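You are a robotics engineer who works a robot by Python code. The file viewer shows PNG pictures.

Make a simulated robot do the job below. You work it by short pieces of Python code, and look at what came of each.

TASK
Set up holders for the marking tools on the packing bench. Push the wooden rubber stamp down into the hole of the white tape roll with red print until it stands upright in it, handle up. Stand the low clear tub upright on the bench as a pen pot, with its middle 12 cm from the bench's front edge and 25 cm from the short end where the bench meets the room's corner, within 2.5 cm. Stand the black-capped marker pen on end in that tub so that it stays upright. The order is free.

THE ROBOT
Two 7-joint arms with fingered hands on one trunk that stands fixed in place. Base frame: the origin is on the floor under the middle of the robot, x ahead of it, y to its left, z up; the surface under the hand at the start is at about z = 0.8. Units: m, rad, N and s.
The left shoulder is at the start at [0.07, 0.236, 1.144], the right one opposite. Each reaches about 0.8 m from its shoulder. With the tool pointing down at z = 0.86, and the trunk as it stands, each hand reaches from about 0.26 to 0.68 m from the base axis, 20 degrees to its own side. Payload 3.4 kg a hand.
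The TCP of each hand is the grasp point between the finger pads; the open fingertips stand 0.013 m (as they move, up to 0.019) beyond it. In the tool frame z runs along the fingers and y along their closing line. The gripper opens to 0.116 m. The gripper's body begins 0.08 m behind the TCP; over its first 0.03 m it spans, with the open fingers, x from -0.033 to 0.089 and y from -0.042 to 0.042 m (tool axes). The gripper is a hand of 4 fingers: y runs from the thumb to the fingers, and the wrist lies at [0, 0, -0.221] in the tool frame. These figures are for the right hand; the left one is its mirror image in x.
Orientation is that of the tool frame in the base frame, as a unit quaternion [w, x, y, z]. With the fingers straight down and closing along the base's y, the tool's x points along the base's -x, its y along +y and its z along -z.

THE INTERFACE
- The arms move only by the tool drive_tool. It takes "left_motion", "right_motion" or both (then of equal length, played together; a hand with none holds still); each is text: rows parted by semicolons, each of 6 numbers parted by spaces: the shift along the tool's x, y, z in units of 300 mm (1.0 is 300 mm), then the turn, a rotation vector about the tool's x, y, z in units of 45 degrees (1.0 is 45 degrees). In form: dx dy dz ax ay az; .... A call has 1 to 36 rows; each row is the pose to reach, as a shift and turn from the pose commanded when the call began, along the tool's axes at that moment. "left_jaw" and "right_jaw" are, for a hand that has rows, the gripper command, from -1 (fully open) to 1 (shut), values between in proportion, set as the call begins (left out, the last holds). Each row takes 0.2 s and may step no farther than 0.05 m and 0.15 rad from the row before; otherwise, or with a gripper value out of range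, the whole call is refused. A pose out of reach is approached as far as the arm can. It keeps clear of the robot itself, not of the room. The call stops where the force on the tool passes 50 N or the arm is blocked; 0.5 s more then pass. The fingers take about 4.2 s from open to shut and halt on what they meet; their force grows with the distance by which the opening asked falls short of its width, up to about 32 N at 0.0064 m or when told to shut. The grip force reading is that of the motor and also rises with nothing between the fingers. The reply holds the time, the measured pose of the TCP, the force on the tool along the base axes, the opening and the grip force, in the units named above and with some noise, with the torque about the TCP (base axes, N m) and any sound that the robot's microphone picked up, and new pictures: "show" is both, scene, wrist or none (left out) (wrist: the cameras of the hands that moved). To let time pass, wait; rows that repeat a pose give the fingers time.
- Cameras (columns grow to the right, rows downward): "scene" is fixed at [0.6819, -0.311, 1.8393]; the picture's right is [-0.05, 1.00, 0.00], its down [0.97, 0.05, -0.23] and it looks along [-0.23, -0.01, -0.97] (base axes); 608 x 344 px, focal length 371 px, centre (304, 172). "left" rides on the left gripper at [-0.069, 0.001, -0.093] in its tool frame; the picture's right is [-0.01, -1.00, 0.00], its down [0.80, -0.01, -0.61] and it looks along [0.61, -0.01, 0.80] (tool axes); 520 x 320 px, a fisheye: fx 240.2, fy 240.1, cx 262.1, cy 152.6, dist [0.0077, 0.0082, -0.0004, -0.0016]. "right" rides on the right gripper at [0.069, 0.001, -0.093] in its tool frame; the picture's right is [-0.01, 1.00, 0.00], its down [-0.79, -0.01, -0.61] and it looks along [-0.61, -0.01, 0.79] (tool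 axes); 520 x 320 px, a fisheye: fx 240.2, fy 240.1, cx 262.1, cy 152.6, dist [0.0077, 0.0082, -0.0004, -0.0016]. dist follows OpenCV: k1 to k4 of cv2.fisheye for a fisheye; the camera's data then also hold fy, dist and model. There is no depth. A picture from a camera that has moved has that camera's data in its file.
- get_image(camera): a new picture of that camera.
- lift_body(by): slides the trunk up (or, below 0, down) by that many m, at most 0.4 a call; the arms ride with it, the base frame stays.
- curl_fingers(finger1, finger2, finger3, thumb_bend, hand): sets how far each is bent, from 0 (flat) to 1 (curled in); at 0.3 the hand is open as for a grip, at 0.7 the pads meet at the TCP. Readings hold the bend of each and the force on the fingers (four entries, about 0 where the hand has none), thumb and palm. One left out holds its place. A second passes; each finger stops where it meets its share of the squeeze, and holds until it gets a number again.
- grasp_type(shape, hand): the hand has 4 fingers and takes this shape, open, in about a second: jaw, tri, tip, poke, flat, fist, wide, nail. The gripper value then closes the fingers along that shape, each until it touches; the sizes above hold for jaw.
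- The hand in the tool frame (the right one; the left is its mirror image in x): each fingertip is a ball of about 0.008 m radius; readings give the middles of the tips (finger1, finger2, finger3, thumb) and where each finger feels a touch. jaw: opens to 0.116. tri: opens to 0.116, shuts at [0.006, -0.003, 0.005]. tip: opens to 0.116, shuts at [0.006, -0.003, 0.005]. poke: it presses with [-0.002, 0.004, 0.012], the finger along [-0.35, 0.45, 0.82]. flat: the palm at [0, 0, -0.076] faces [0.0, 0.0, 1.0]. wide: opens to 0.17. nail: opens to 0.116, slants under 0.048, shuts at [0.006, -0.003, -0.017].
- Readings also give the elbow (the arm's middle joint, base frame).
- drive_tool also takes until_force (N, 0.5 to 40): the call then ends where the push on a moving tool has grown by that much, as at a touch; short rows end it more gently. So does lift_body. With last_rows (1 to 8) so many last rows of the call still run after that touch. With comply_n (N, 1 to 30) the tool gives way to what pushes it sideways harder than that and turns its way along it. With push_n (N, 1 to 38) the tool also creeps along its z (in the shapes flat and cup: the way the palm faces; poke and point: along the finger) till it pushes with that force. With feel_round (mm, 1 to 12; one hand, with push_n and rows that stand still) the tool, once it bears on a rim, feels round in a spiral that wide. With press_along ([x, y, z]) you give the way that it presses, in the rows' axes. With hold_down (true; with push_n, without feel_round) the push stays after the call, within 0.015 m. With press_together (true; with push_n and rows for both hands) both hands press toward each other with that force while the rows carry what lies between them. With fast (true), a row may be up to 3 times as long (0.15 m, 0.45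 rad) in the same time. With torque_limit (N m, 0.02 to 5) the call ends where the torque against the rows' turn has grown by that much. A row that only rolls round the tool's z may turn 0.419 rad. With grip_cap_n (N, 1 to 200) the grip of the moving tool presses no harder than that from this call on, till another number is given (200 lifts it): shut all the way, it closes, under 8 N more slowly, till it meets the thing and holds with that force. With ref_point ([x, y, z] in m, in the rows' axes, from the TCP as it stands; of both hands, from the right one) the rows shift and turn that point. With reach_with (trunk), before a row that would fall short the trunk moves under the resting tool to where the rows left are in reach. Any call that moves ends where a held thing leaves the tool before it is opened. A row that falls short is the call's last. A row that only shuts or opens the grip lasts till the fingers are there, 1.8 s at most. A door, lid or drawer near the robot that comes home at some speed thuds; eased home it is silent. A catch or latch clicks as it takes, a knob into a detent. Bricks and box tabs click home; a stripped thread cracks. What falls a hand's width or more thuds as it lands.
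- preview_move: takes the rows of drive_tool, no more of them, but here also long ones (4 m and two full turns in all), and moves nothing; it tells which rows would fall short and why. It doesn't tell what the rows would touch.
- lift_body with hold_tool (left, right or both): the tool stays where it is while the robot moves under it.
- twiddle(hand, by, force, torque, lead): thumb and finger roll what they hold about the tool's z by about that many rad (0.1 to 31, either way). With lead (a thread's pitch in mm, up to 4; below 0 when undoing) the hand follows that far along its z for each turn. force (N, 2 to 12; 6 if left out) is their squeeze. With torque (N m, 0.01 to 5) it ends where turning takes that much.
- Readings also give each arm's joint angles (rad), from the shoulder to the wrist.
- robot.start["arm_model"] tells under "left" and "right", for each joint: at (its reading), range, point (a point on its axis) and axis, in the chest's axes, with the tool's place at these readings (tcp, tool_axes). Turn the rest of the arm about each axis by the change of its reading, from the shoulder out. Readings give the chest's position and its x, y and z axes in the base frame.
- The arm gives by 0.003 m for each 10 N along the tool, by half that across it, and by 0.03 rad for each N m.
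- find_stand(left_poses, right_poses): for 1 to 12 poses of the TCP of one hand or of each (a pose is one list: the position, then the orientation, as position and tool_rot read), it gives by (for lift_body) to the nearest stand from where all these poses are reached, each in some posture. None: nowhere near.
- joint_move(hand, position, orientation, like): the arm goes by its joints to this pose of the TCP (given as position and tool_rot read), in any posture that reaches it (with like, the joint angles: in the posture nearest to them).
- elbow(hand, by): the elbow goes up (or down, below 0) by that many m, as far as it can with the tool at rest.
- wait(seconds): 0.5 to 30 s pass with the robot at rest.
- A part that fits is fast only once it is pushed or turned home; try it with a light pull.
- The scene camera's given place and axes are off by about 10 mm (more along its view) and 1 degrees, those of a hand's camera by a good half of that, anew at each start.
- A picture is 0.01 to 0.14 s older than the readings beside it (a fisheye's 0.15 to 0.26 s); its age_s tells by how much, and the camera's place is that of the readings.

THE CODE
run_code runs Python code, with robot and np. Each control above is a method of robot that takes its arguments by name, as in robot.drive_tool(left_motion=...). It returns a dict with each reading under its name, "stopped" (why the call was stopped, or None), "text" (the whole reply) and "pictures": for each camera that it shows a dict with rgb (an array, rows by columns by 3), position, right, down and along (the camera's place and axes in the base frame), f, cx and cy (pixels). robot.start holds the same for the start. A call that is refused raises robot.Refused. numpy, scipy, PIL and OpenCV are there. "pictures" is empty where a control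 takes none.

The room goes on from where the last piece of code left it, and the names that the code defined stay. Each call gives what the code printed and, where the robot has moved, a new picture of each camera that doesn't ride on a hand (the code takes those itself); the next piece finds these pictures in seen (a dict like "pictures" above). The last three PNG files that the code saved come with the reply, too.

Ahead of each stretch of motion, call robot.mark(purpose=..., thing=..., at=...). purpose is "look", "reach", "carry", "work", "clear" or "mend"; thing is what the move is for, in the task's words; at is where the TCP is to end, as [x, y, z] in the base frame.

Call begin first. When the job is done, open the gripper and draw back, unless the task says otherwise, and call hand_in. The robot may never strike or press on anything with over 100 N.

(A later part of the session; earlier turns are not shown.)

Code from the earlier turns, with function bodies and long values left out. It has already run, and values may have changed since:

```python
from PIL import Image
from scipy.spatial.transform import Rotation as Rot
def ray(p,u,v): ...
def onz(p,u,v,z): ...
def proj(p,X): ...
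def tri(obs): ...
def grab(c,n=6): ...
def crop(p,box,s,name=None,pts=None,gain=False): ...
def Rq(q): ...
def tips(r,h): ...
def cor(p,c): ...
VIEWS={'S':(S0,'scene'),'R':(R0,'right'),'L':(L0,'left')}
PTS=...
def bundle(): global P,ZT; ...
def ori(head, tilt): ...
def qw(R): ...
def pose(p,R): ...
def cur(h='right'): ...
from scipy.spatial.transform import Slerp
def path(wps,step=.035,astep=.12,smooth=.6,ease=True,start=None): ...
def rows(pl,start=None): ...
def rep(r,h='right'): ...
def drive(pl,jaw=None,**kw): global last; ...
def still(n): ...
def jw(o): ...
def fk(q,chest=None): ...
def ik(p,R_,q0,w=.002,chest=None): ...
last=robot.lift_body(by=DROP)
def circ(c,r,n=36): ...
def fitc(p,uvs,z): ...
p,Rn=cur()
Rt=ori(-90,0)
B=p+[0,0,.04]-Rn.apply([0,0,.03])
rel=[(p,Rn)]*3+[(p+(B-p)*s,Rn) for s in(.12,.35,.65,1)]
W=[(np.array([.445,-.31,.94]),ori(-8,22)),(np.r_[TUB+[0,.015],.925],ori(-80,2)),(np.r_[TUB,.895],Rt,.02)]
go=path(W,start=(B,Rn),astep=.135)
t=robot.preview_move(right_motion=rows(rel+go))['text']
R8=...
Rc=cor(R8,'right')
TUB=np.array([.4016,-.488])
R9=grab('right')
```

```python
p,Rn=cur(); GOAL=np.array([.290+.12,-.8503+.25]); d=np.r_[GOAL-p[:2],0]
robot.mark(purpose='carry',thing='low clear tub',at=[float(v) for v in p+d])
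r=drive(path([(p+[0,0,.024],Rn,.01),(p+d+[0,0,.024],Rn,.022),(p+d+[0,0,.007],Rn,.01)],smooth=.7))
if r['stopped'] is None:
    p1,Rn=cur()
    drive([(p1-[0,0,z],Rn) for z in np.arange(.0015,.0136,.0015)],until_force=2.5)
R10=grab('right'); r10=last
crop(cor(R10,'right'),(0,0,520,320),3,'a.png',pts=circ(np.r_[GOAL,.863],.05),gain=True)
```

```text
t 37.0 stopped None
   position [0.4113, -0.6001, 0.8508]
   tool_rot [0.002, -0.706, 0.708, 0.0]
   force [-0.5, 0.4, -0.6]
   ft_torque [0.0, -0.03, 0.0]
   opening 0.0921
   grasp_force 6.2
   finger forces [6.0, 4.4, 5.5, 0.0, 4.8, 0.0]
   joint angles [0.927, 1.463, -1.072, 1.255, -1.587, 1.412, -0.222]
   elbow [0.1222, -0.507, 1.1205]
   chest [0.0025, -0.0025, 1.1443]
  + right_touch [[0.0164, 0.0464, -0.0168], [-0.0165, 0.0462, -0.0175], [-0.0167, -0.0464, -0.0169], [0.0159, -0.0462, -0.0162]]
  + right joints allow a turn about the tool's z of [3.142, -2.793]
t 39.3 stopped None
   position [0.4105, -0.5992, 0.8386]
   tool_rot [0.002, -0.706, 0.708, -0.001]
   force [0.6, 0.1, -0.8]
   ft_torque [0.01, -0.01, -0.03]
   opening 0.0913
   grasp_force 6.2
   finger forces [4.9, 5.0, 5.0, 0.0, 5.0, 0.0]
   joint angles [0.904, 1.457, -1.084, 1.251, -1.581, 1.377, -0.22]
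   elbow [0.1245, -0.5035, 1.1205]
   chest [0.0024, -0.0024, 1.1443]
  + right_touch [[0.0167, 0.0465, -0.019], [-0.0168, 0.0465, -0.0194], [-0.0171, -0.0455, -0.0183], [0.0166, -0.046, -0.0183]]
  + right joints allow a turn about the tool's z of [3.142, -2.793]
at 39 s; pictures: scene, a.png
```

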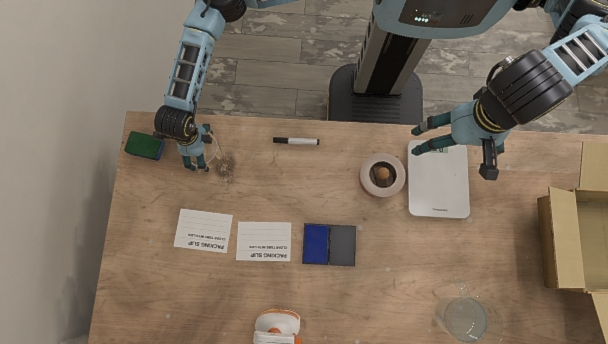

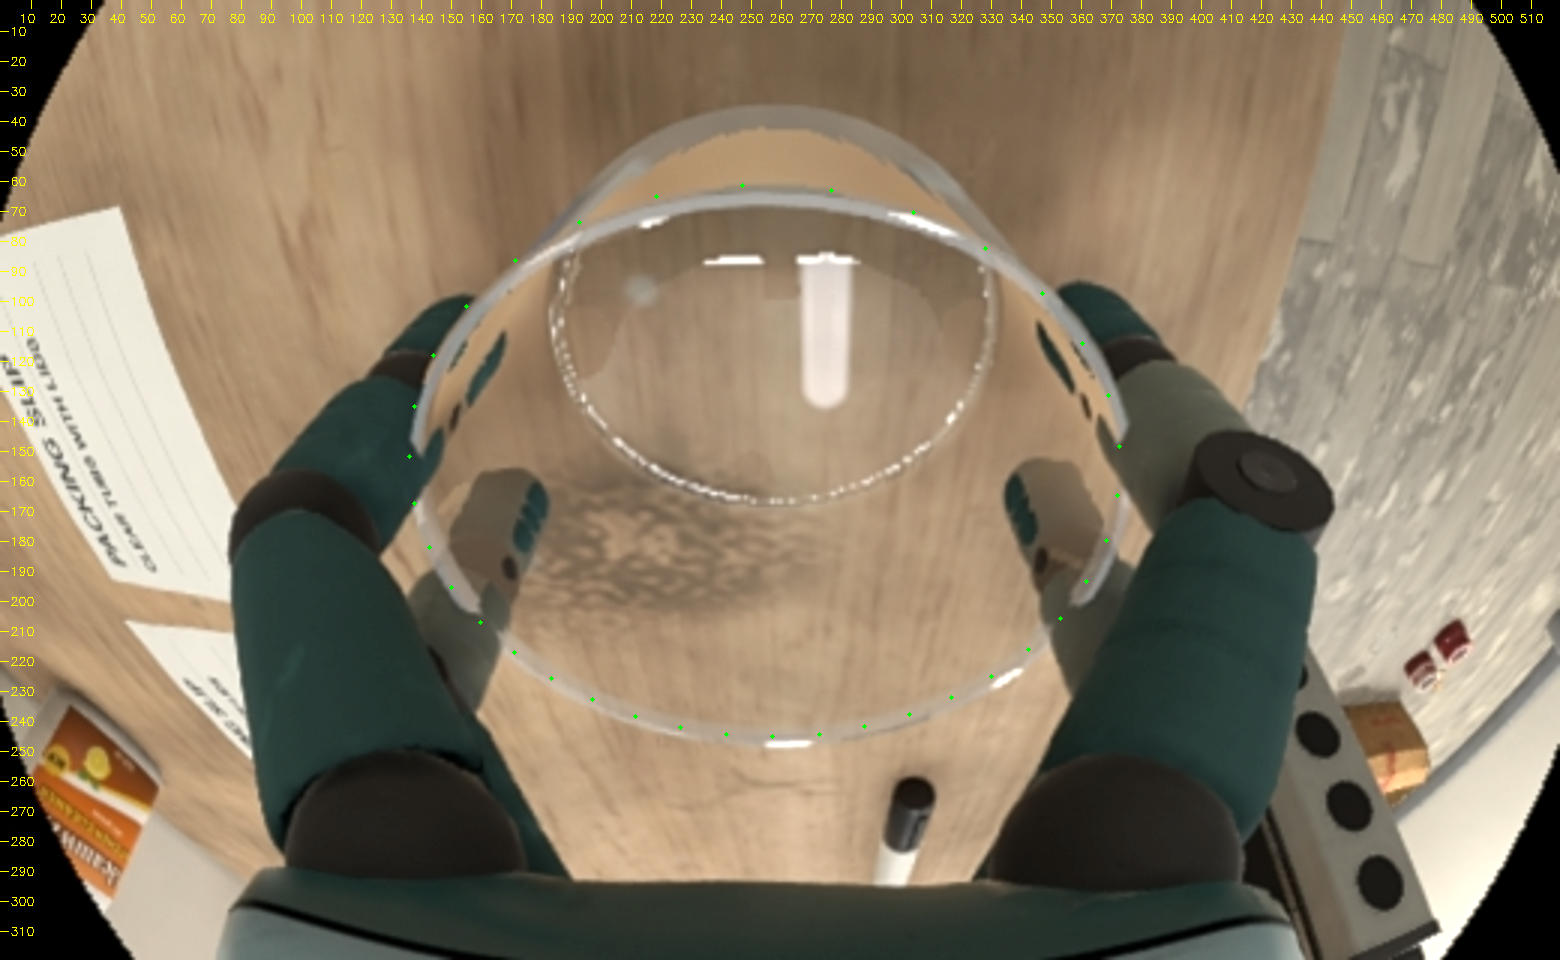

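```python
p,Rn=cur()
robot.mark(purpose='clear',thing='low clear tub',at=[float(p[0]),float(p[1]),.895])
drive([(p,Rn)]*4+[(p+[0,0,z],Rn) for z in(.004,.014,.03,.046,.056)],jaw=-1)
MK=np.array([.3597,-.373])
robot.mark(purpose='reach',thing='black-capped marker pen',at=[.3597,-.373,.8125])
drive(path([(np.array([.385,-.49,.9]),Rt),(np.r_[MK+[.003,-.012],.87],Rt),(np.r_[MK,.84],Rt,.015)],step=.03),jaw=jw(.036))
R11=grab('right'); L11=grab('left'); S11=grab('scene'); r11=last
ax=np.array([[.3597,y,ZT+.009] for y in np.linspace(-.405,-.272,8)])
crop(cor(R11,'right'),(160,50,360,290),5,'a.png',pts=np.vstack([ax,tips(last,'right')]),gain=True)
crop(cor(S11,'scene'),(110,100,260,200),9,'b.png',pts=circ(np.r_[GOAL,.863],.05),gain=True)
```

```text
t 42.3 stopped None
   position [0.4092, -0.6022, 0.8952]
   tool_rot [0.002, -0.706, 0.708, -0.001]
   force [-0.8, 0.6, 0.3]
   ft_torque [0.03, 0.0, -0.02]
   opening 0.1153
   grasp_force 0.0
   finger forces [0.0, 0.0, 0.0, 0.0, 0.0, 0.0]
   joint angles [0.984, 1.489, -1.012, 1.285, -1.606, 1.529, -0.215]
   elbow [0.1184, -0.508, 1.1287]
   chest [0.0024, -0.0024, 1.1443]
  + right joints allow a turn about the tool's z of [3.142, -2.793]
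t 45.1 stopped None
   position [0.3595, -0.3717, 0.838]
   tool_rot [0.002, -0.706, 0.708, -0.001]
   force [-0.1, -0.2, -0.1]
   ft_torque [-0.01, 0.01, 0.0]
   opening 0.0362
   grasp_force 0.1
   finger forces [0.1, 0.1, 0.0, 0.0, 0.0, 0.0]
   joint angles [0.81, 1.574, -1.087, 2.145, -1.724, 1.335, 0.592]
   elbow [0.0962, -0.5089, 1.1343]
   chest [0.0023, -0.0019, 1.1443]
  + right joints allow a turn about the tool's z of [2.269, -3.491]
at 45 s; pictures: scene, a.png, b.png
```

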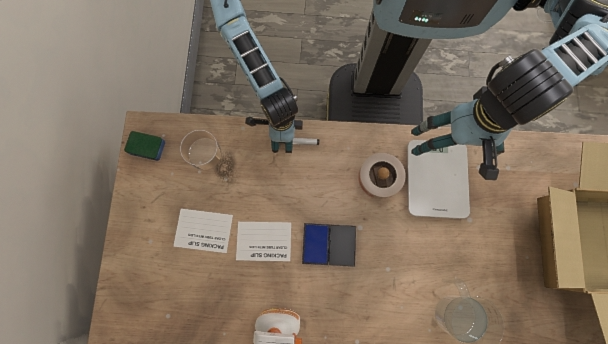

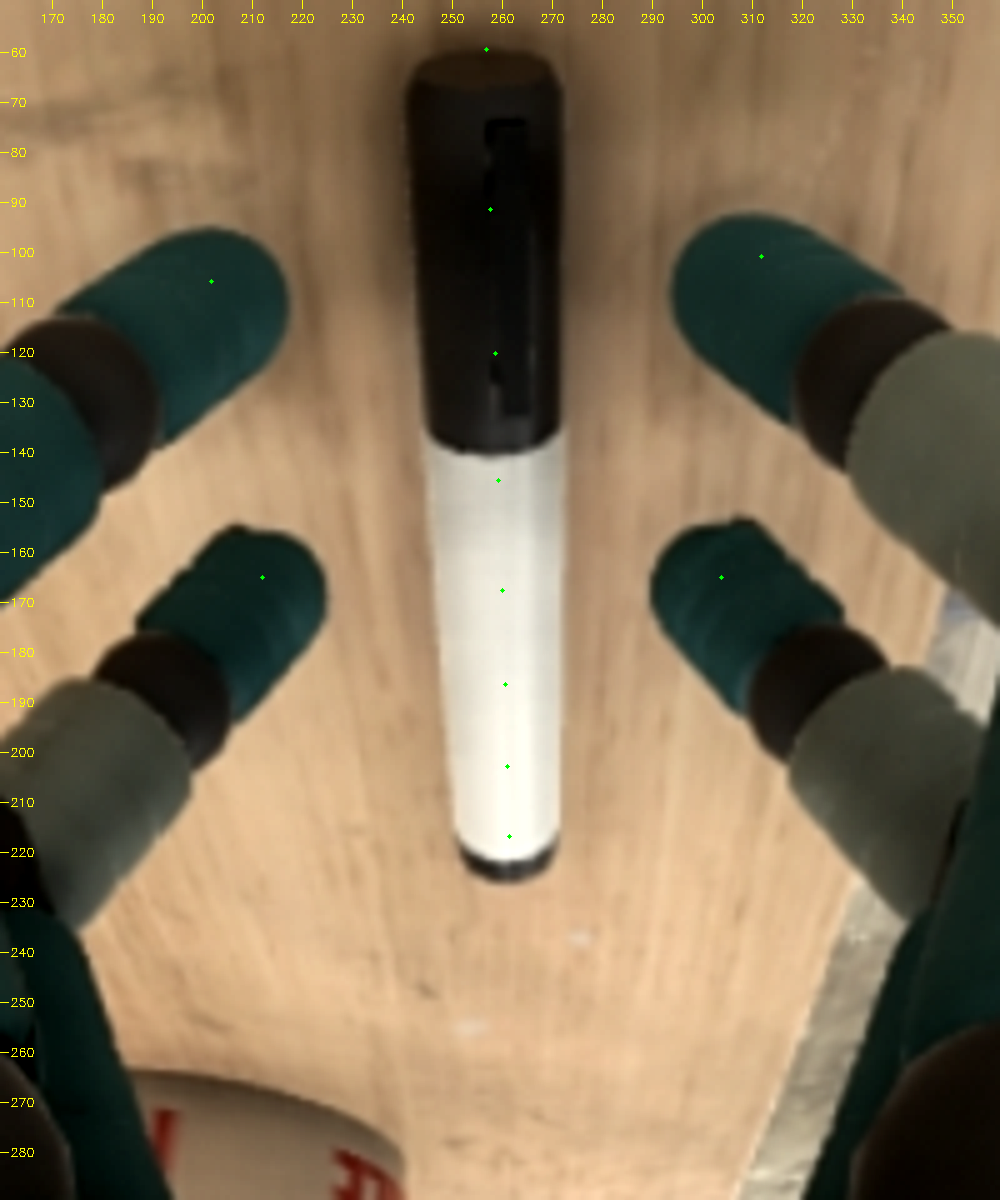

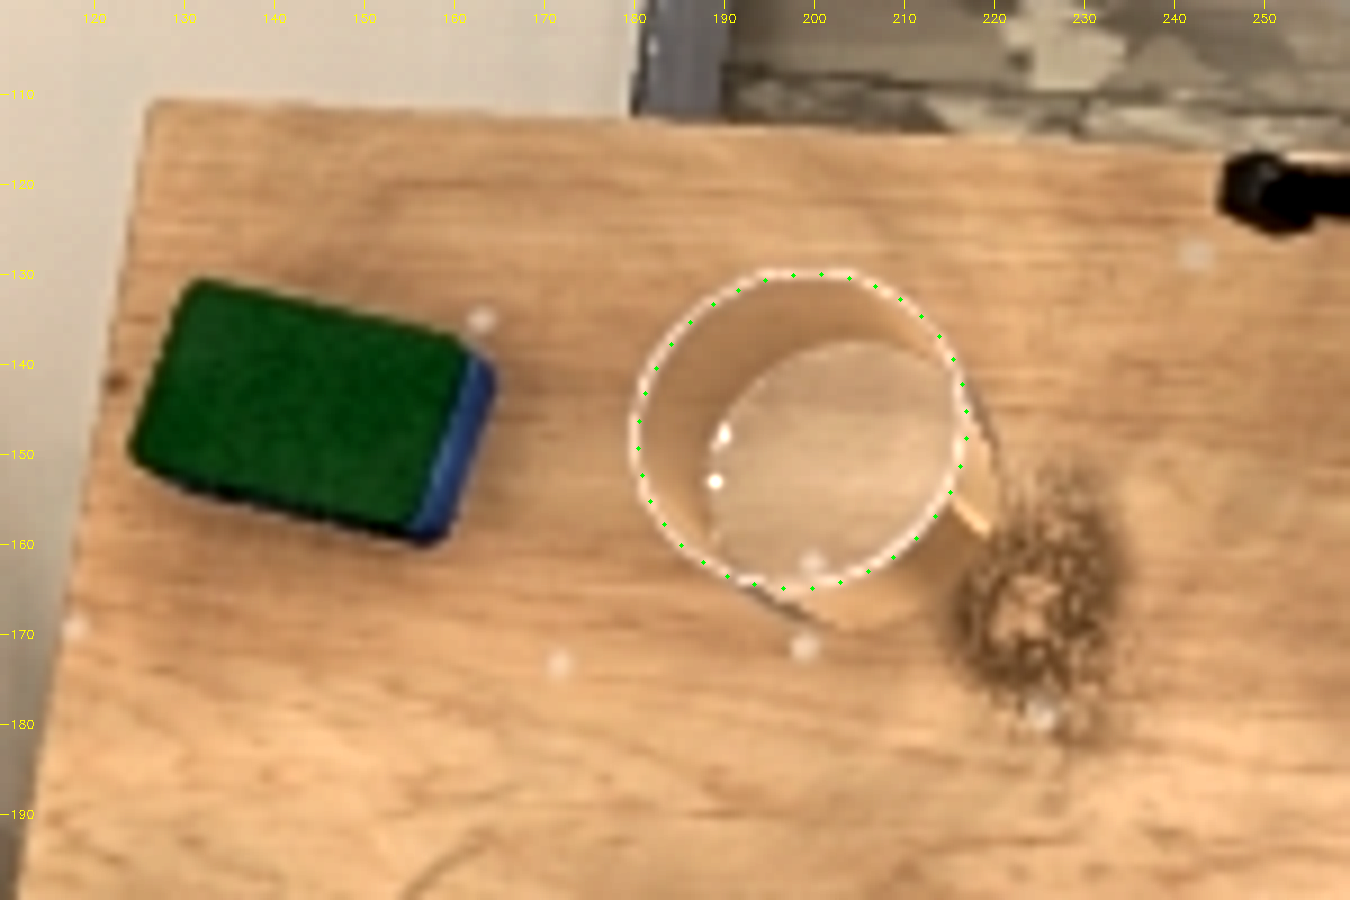

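```python
Rc=cor(R11,'right')
print([onz(Rc,*uv,ZT+.009) for uv in[(241.2,70),(272,70),(244.3,137),(272.5,137),(250.2,212),(271.7,212),(256.5,63),(261,220)]])
p,Rn=cur()
zs=[.836,.832,.827,.822,.8185,.816,.8145,.8133,.8122,.8111,.810,.809]
drive([(np.array([.3599,-.372,z]),Rt) for z in zs],jaw=jw(.031),until_force=2.5)
R12=grab('right'); r12=last
crop(cor(R12,'right'),(160,50,360,290),5,'a.png',pts=tips(last,'right'),gain=True)
```

```text
[array([ 0.3683, -0.3992,  0.8082]), array([ 0.3516, -0.3988,  0.8082]), array([ 0.3691, -0.3549,  0.8082]), array([ 0.3511, -0.3546,  0.8082]), array([ 0.3691, -0.2789,  0.8082]), array([ 0.351 , -0.2786,  0.8082]), array([ 0.3599, -0.4029,  0.8082]), array([ 0.3602, -0.2673,  0.8082])]
t 47.8 stopped stopped in row 11 (right hand): the force on the tool changed by as much as was asked; the commanded pose now lies on the row's line, as far along as the tool got
   position [0.3614, -0.3723, 0.8134]
   tool_rot [0.003, 0.709, -0.705, -0.001]
   force [0.1, 0.2, -0.4]
   ft_torque [-0.02, 0.0, 0.0]
   opening 0.0249
   grasp_force 5.5
   finger forces [0.6, 1.1, 1.2, 0.0, 0.2, 0.0]
   joint angles [0.768, 1.538, -1.119, 2.108, -1.777, 1.29, 0.588]
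   elbow [0.1051, -0.5089, 1.1274]
   chest [0.0025, -0.0021, 1.1442]
  + right_touch [[0.0179, 0.008, 0.0028], [-0.0191, 0.0093, 0.0028], [-0.0175, -0.0086, 0.0035], None]
  + right joints allow a turn about the tool's z of [2.269, -3.491]
  + stopped in row 11 (right hand) the force on the tool changed by as much as was asked; the commanded pose now lies on the row's line, as far along as the tool got
at 48 s; pictures: scene, a.png
```

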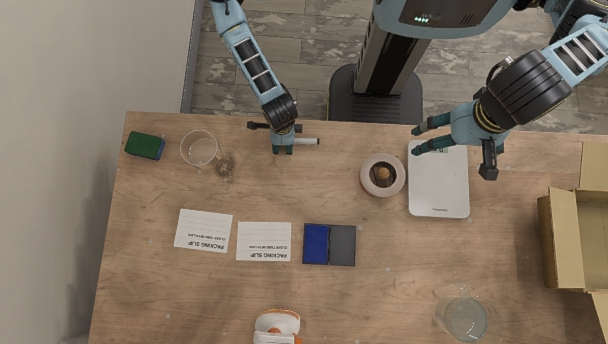

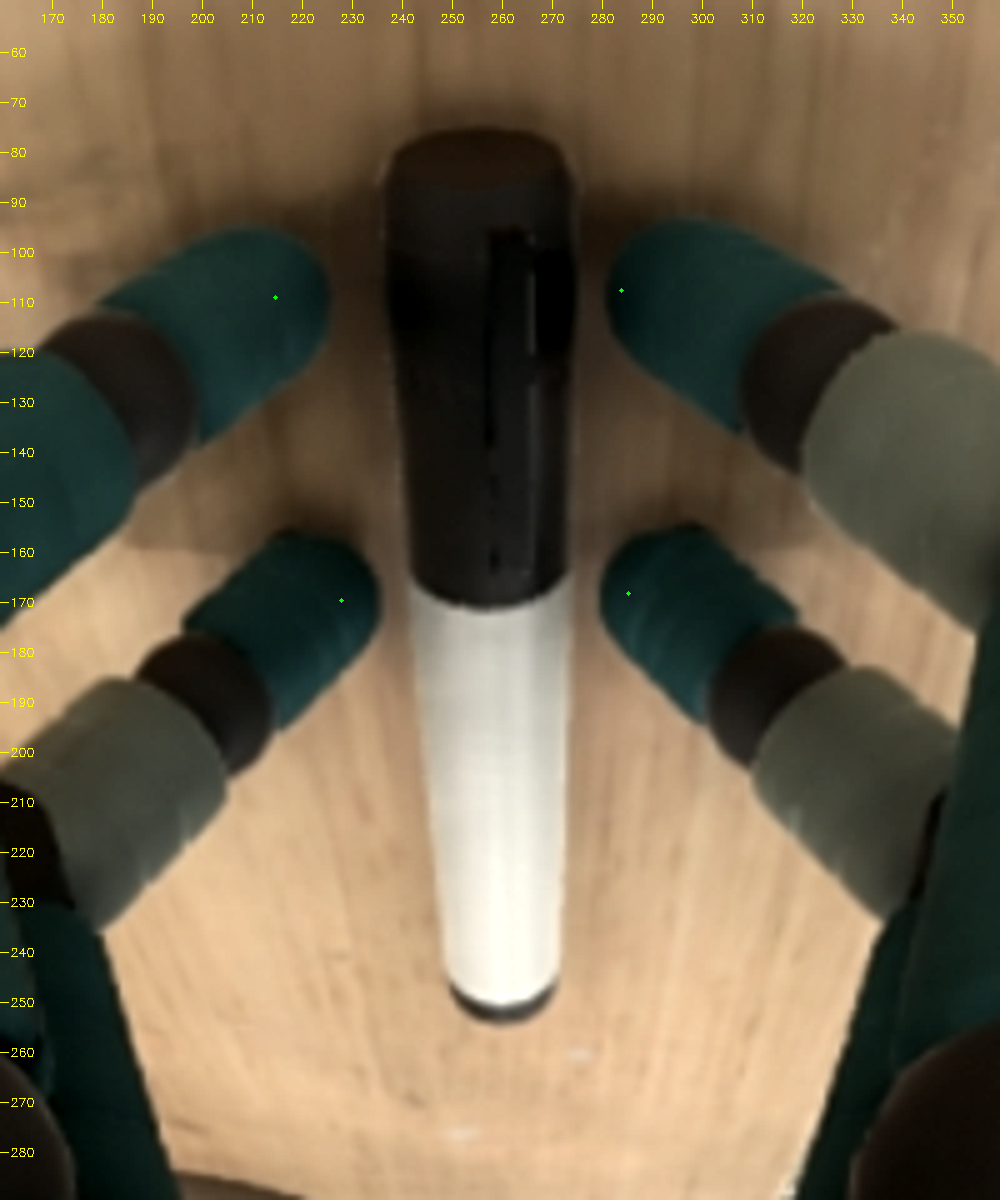

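```python
print(last['right_fingertips'])
drive(still(3),jaw=jw(.012),grip_cap_n=6)
print(last['right_fingertips'])
R13=grab('right'); L13=grab('left'); r13=last
crop(cor(R13,'right'),(160,50,360,290),5,'a.png',pts=tips(last,'right'),gain=True)
p,Rn=cur()
for hd in [20,0,-20,-45,-70,-90]:
    Rp=ori(hd,90); E=np.r_[GOAL,.99]
    W=[(p+[0,0,.05],Rn,.01),(p+[.01,-.05,.12],Slerp([0,1],Rot.concatenate([Rn,Rp]))(.2)),(E,Rp),(E-[0,0,.085],Rp)]
    pl=path(W)
    q=np.array(last['right_joint angles']); qs=[]
    for p_,R_ in pl: q,e=ik(p_,R_,q,w=.003); qs.append(q)
    print(hd,len(pl),qs[-5],q,fk(q)[2][3],robot.preview_move(right_motion=rows(pl))['text'][:200])
```

```text
[[0.0192, 0.0142, 0.003], [-0.0181, 0.0164, 0.0032], [-0.0192, -0.0156, 0.0038], [0.0193, -0.0179, 0.0029]]
t 49.3 stopped None
   position [0.3603, -0.3731, 0.8135]
   tool_rot [0.002, 0.709, -0.705, -0.002]
   force [-0.8, -0.1, 1.0]
   ft_torque [0.01, 0.03, 0.05]
   opening 0.0216
   grasp_force 6.2
   finger forces [2.7, 3.6, 3.3, 0.1, 2.5, 0.0]
   joint angles [0.768, 1.536, -1.117, 2.103, -1.775, 1.288, 0.585]
   elbow [0.1035, -0.5094, 1.1258]
   chest [0.0022, -0.0018, 1.1443]
  + left_mean force [0.03, -0.07, 0.24]
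  + right_mean force [-0.02, -0.11, -0.05]
  + right_touch [[0.0178, 0.0073, 0.0034], [-0.0188, 0.009, 0.0029], [-0.0172, -0.0088, 0.0027], [0.0192, -0.0103, 0.0026]]
  + right joints allow a turn about the tool's z of [2.269, -3.491]
[[0.0194, 0.0142, 0.0023], [-0.0191, 0.0151, 0.0036], [-0.0191, -0.0147, 0.0033], [0.0191, -0.017, 0.0036]]
20 29 [ 1.5285  1.9864 -2.0315  1.4674 -2.7022 -0.9277 -0.5581] [ 1.6043  1.651  -2.5633  1.1303 -2.249  -1.2708 -0.8888] [ 0.0642 -0.5097  1.1203] every row is in reach
right fingertips at the last pose, as now bent (base frame): [[0.418, -0.612, 0.925], [0.419, -0.613, 0.887], [0.408, -0.585, 0.887], [0.408, -0.583, 0.925]]
0 27 [ 1.8912  2.2853 -2.1442  1.8424 -2.8623 -0.3624 -0.5783] [ 2.1856  2.2612 -2.4924  1.5546 -2.8623 -0.5889 -0.7729] [-0.0485 -0.4578  1.0331] every row is in reach
right fingertips at the last pose, as now bent (base frame): [[0.414, -0.614, 0.925], [0.414, -0.615, 0.887], [0.414, -0.585, 0.887], [0.414, -0.583, 0.925]]
-20 26 [ 2.2833  2.5641 -2.2817  2.0957 -2.8623  0.1659 -0.8759] [ 2.3628  2.5617 -2.4925  1.8312 -2.3682 -0.1609 -1.5045] [-0.0682 -0.4002  0.9724] every row is in reach
right fingertips at the last pose, as now bent (base frame): [[0.409, -0.614, 0.925], [0.408, -0.615, 0.887], [0.419, -0.587, 0.887], [0.419, -0.585, 0.925]]
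-45 24 [-0.7226  2.5656 -0.4044  2.2011 -2.8623  1.4833  1.4601] [-1.1519  2.5656 -0.308   1.9787 -2.8623  1.6118  1.6507] [ 0.2859 -0.3921  1.2109] right hand would fall short: row 18, 19, 20, 21, 22, 23, 24 (row 18: joint 2, 5 at its end (1 is at the shoulder); short by 0.013 m and 0.087 rad; another posture of the arm reaches the last pose; wit
-70 23 [-0.5829  2.0434 -0.143   2.1123 -2.8623  1.7255  0.9001] [-1.1519  2.2034  0.0734  1.8697 -2.8186  1.7374  1.1986] [ 0.2305 -0.4552  1.1848] every row is in reach
right fingertips at the last pose, as now bent (base frame): [[0.399, -0.607, 0.925], [0.398, -0.608, 0.887], [0.426, -0.597, 0.887], [0.428, -0.597, 0.925]]
-90 23 [ 1.9864  1.2106 -2.5312  1.8627 -2.7487  2.0071  0.6981] [ 1.6545  1.0283 -2.5002  1.6198 -2.684   1.9286  0.941 ] [ 0.227  -0.4612  1.1346] every row is in reach
right fingertips at the last pose, as now bent (base frame): [[0.397, -0.603, 0.925], [0.396, -0.603, 0.887], [0.426, -0.603, 0.887], [0.428, -0.603, 0.925]]
at 49 s; pictures: scene, a.png
```

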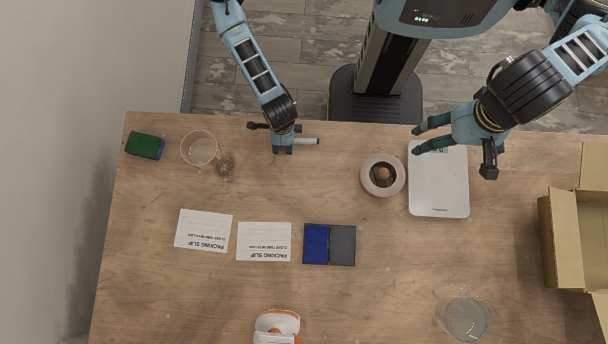

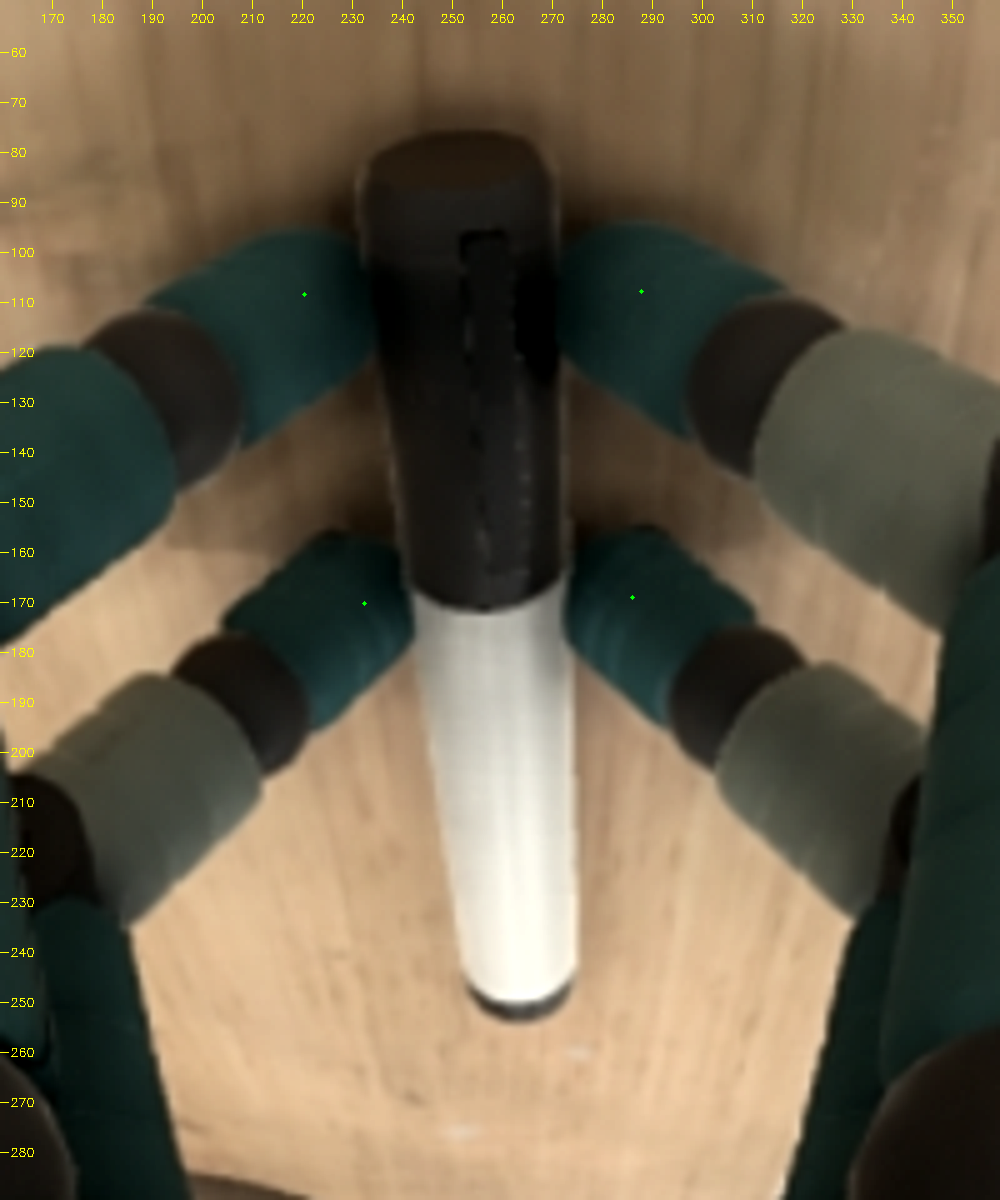

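```python
p,Rn=cur(); Rp=ori(15,90); E=np.r_[GOAL,.985]-Rp.apply([0,0,.003])
W=[(p+[0,0,.04],Rn,.009),(p+[.015,-.05,.125],Slerp([0,1],Rot.concatenate([Rn,Rp]))(.22),.025),(E+[0,.02,.01],Slerp([0,1],Rot.concatenate([Rn,Rp]))(.93)),(E,Rp,.02)]
pl=path(W)
low=[(a+b.apply([-.105,0,.003])) for a,b in pl]
print([ (round(np.linalg.norm(l[:2]-GOAL),3),round(l[2],3)) for l in low])
t=robot.preview_move(right_motion=rows(pl+[(E-[0,0,.085],Rp),(E-[0,0,.08]-Rp.apply([0,0,.08]),Rp)]))['text']; print(len(pl),t)
if t.startswith('every'):
    robot.mark(purpose='carry',thing='black-capped marker pen',at=[float(E[0]),float(E[1]),.905])
    drive(pl)
    R14=grab('right'); L14=grab('left'); S14=grab('scene'); r14=last
    p,Rn=cur(); ax=p+Rn.apply([[x,0,.003] for x in np.linspace(-.104,.031,8)])
    crop(cor(R14,'right'),(160,50,360,300),5,'a.png',pts=np.vstack([ax,circ(np.r_[GOAL,.863],.05)]),gain=True)
    crop(cor(L14,'left'),(440,50,520,140),12,'b.png',pts=ax,gain=True)
    crop(cor(S14,'scene'),(150,100,240,180),12,'c.png',pts=ax,gain=True)
```

```text
[(np.float64(0.336), np.float64(0.813)), (np.float64(0.336), np.float64(0.819)), (np.float64(0.336), np.float64(0.828)), (np.float64(0.336), np.float64(0.837)), (np.float64(0.335), np.float64(0.846)), (np.float64(0.33), np.float64(0.857)), (np.float64(0.319), np.float64(0.87)), (np.float64(0.306), np.float64(0.883)), (np.float64(0.293), np.float64(0.896)), (np.float64(0.279), np.float64(0.904)), (np.float64(0.264), np.float64(0.903)), (np.float64(0.248), np.float64(0.9)), (np.float64(0.232), np.float64(0.897)), (np.float64(0.215), np.float64(0.894)), (np.float64(0.198), np.float64(0.891)), (np.float64(0.18), np.float64(0.889)), (np.float64(0.161), np.float64(0.887)), (np.float64(0.142), np.float64(0.886)), (np.float64(0.123), np.float64(0.885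)), (np.float64(0.103), np.float64(0.885)), (np.float64(0.083), np.float64(0.885)), (np.float64(0.063), np.float64(0.887)), (np.float64(0.043), np.float64(0.888)), (np.float64(0.022), np.float64(0.887)), (np.float64(0.007), np.float64(0.882)), (np.float64(0.0), np.float64(0.88))]
26 every row is in reach
right fingertips at the last pose, as now bent (base frame): [[0.337, -0.634, 0.925], [0.337, -0.635, 0.887], [0.33, -0.606, 0.887], [0.329, -0.604, 0.925]]
t 55.0 stopped None
   position [0.4069, -0.5996, 0.9869]
   tool_rot [-0.091, 0.703, 0.094, 0.699]
   force [-0.8, 0.5, -0.1]
   ft_torque [0.0, 0.02, -0.04]
   opening 0.0208
   grasp_force 6.4
   finger forces [2.4, 3.4, 3.5, 0.1, 1.9, 0.1]
   joint angles [1.316, 1.97, -1.939, 1.496, -2.485, -0.956, -0.754]
   elbow [-0.0144, -0.4967, 1.1536]
   chest [0.0015, -0.003, 1.1436]
  + right_touch [[0.0181, 0.0077, 0.0033], [-0.0189, 0.009, 0.0028], [-0.018, -0.0091, 0.003], [0.0186, -0.0098, 0.0044]]
  + right joints allow a turn about the tool's z of [3.84, -2.443]
at 55 s; pictures: scene, a.png, b.png, c.png
```

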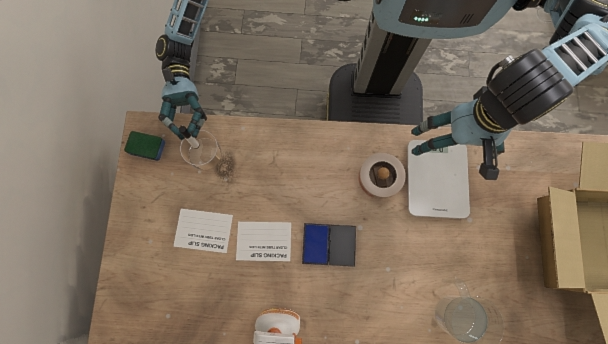

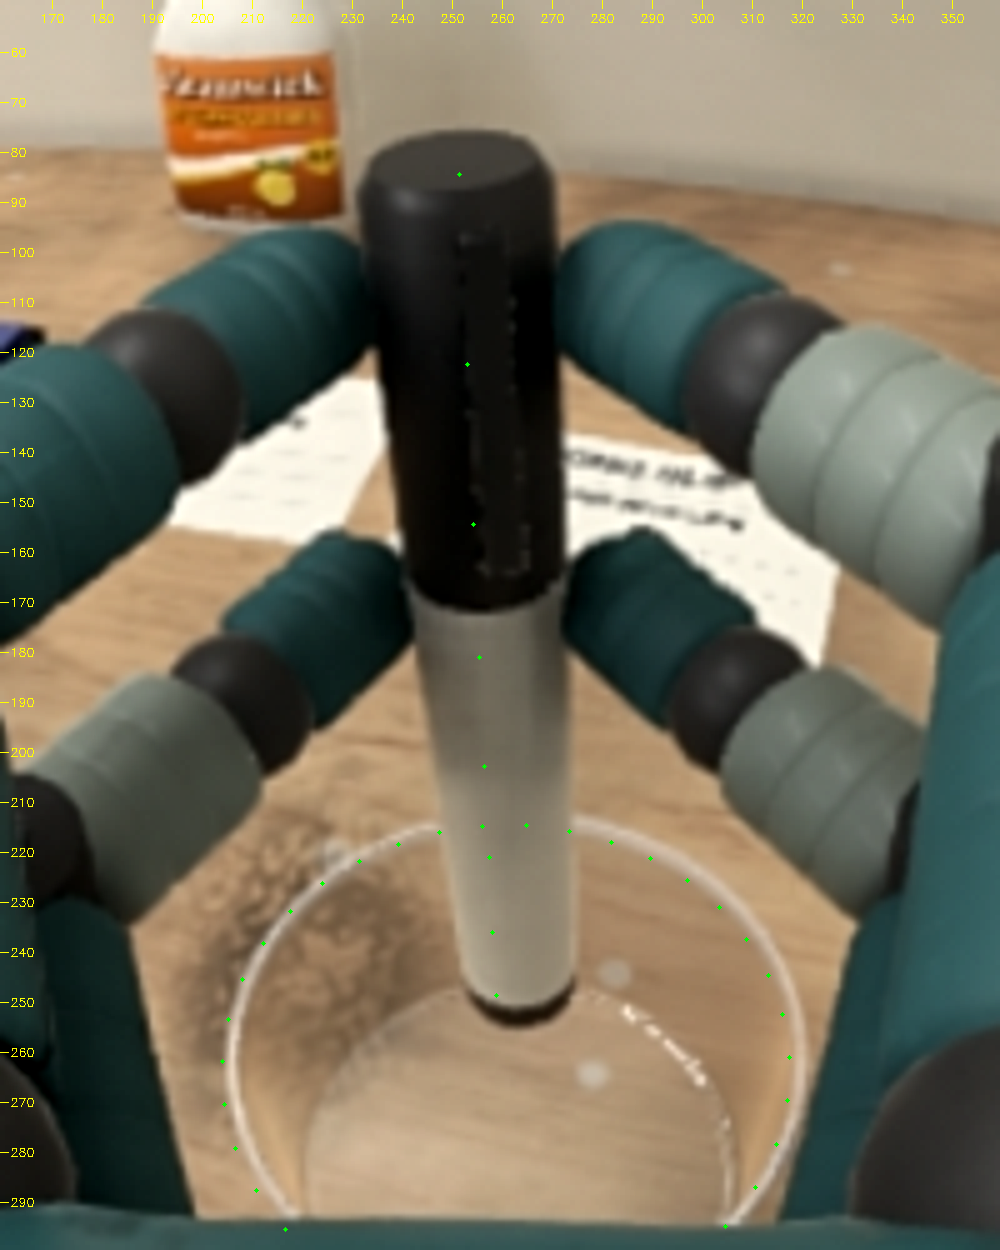

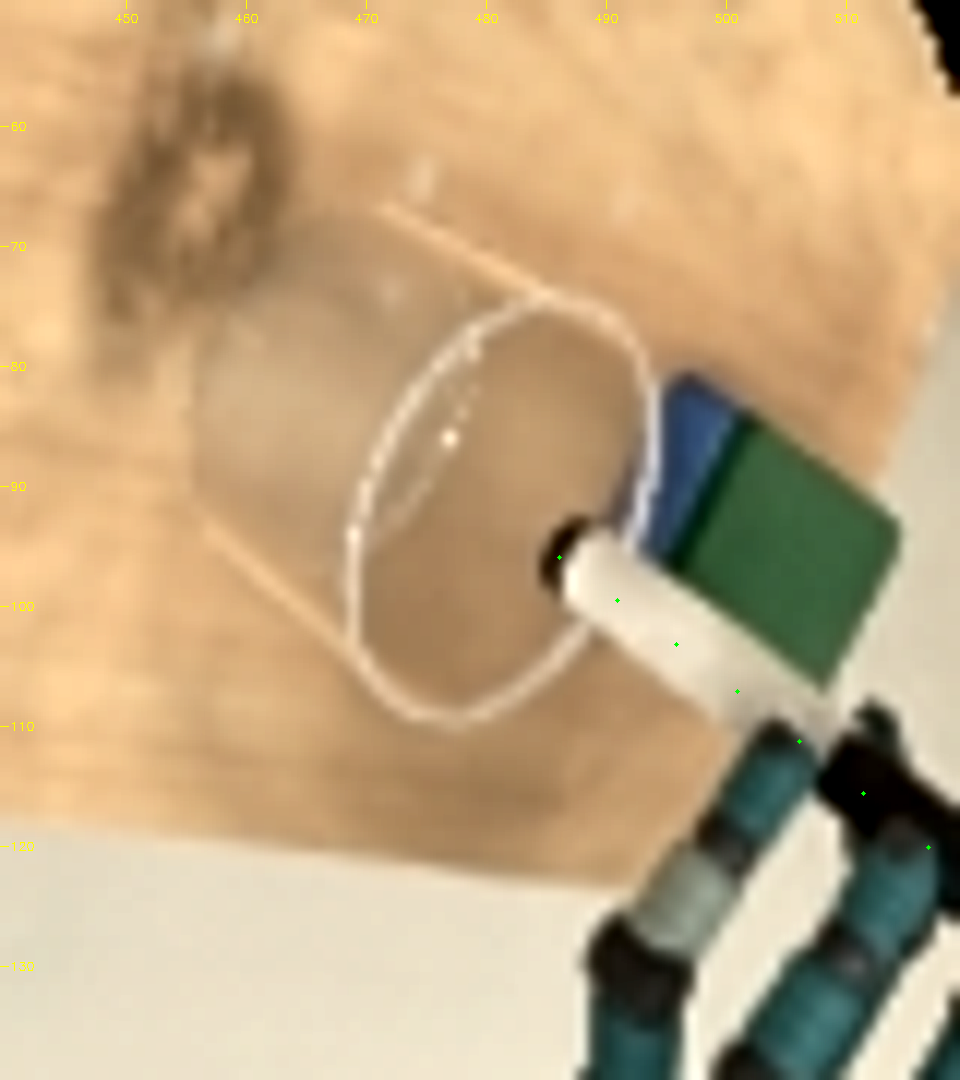

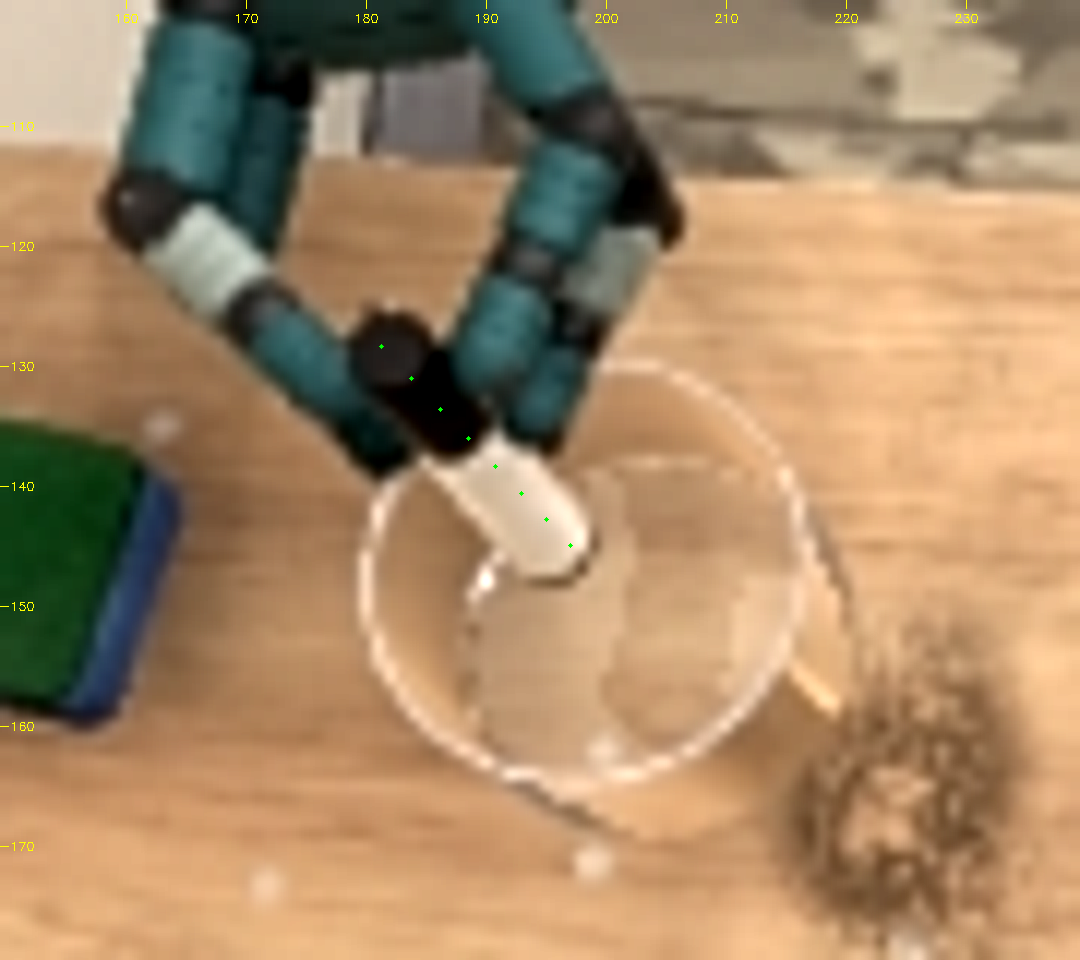

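```python
Rc=cor(R14,'right'); Lc=cor(L14,'left'); Sc=cor(S14,'scene')
def plane(p,a,b): n=np.cross(ray(p,*a)[1],ray(p,*b)[1]); return n/np.linalg.norm(n)
n1=plane(Rc,(250.9,88),(263.3,243))
p,Rn=cur()
up_t=np.mean([Rq(r['right_tool_rot']).inv().apply([0,0,1]) for r in(r12,r13)],0)
n2=Rn.apply(up_t)
a=np.cross(n1,n2); a*=np.sign(a[2])/np.linalg.norm(a); print('axis',a,np.degrees(np.arccos(a[2])))
top=tri([(Rc,250.9,81.3),(Sc,182,128.7)]); bot=tri([(Rc,263.3,243.5),(Lc,488.8,96.8),(Sc,195.4,144.2)]); mid=tri([(Rc,256.8,165),(Lc,510.3,113.3)])
print(top,mid,bot)
for A_ in(top,mid): v=A_[0]-bot[0]; print(v/np.linalg.norm(v),np.linalg.norm(v))
print(Rn.apply([1,0,0]))
```

```text
axis [-0.0024  0.0372  0.9993] 2.135481480110622
(array([ 0.4111, -0.5973,  1.0186]), [0.0008, 0.0008]) (array([ 0.4113, -0.6002,  0.972 ]), [0.0009, 0.0009]) (array([ 0.4105, -0.6023,  0.8901]), [0.0006, 0.0006, 0.001])
[0.005  0.0388 0.9992] 0.1285985362683591
[0.0107 0.0253 0.9996] 0.08188810001417
[0.0051 0.0049 1.    ]
at 55 s; pictures: none, as the robot has not moved
```

```python
a=np.array([.002,.037,1]); a/=np.linalg.norm(a)
dR=Rot.from_rotvec(np.cross(a,[0,0,1])); Rv=dR*Rn
E2=np.r_[p[:2],.916]
r=drive(path([(np.r_[p[:2],.96],Rv,.014),(E2,Rv,.012)]))
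R15=grab('right'); r15=last
if r['stopped'] is None:
    p1,R1_=cur()
    drive([(p1-[0,0,z],R1_) for z in np.arange(.001,.0131,.001)],until_force=1.5)
R16=grab('right'); L16=grab('left'); S16=grab('scene'); r16=last
p,Rn=cur(); ax=p+Rn.apply([0,0,.004])+[[0,0,x] for x in np.linspace(-.104,.031,8)]
Image.fromarray(np.hstack([crop(R15,(180,50,340,300),5,gain=True),crop(cor(R16,'right'),(180,50,340,300),5,pts=ax,gain=True)])).save('a.png')
crop(cor(L16,'left'),(440,50,520,140),12,'b.png',pts=ax,gain=True)
crop(cor(S16,'scene'),(150,100,240,180),12,'c.png',pts=ax,gain=True)
```

```text
t 57.1 stopped None
   position [0.4082, -0.5991, 0.9152]
   tool_rot [-0.104, 0.698, 0.08, 0.704]
   force [-0.3, 0.9, 0.3]
   ft_torque [-0.01, 0.0, 0.0]
   opening 0.0211
   grasp_force 5.8
   finger forces [2.5, 3.3, 3.5, 0.0, 2.3, 0.0]
   joint angles [1.337, 1.756, -2.241, 1.311, -2.218, -1.15, -0.937]
   elbow [0.0403, -0.5079, 1.1336]
   chest [0.0017, -0.0031, 1.1436]
  + right_touch [[0.0176, 0.0091, 0.0028], [-0.0193, 0.009, 0.0035], [-0.0185, -0.0091, 0.0036], [0.0192, -0.0101, 0.0041]]
  + right joints allow a turn about the tool's z of [3.84, -2.094]
t 59.9 stopped stopped in row 11 (right hand): the force on the tool changed by as much as was asked; the commanded pose now lies on the row's line, as far along as the tool got
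   position [0.4089, -0.5997, 0.9051]
   tool_rot [-0.104, 0.698, 0.08, 0.704]
   force [-0.2, 1.1, 1.2]
   ft_torque [-0.01, -0.02, 0.03]
   opening 0.0214
   grasp_force 6.1
   finger forces [2.9, 3.1, 3.4, 0.0, 2.7, 0.1]
   joint angles [1.257, 1.709, -2.225, 1.276, -2.152, -1.194, -0.963]
   elbow [0.0492, -0.5127, 1.1308]
   chest [0.0016, -0.0028, 1.1436]
  + right_touch [[0.0181, 0.0081, 0.0034], [-0.0194, 0.0097, 0.0041], [-0.0179, -0.009, 0.0033], [0.0186, -0.0099, 0.0031]]
  + right joints allow a turn about the tool's z of [3.84, -2.094]
  + stopped in row 11 (right hand) the force on the tool changed by as much as was asked; the commanded pose now lies on the row's line, as far along as the tool got
at 60 s; pictures: scene, a.png, b.png, c.png
```

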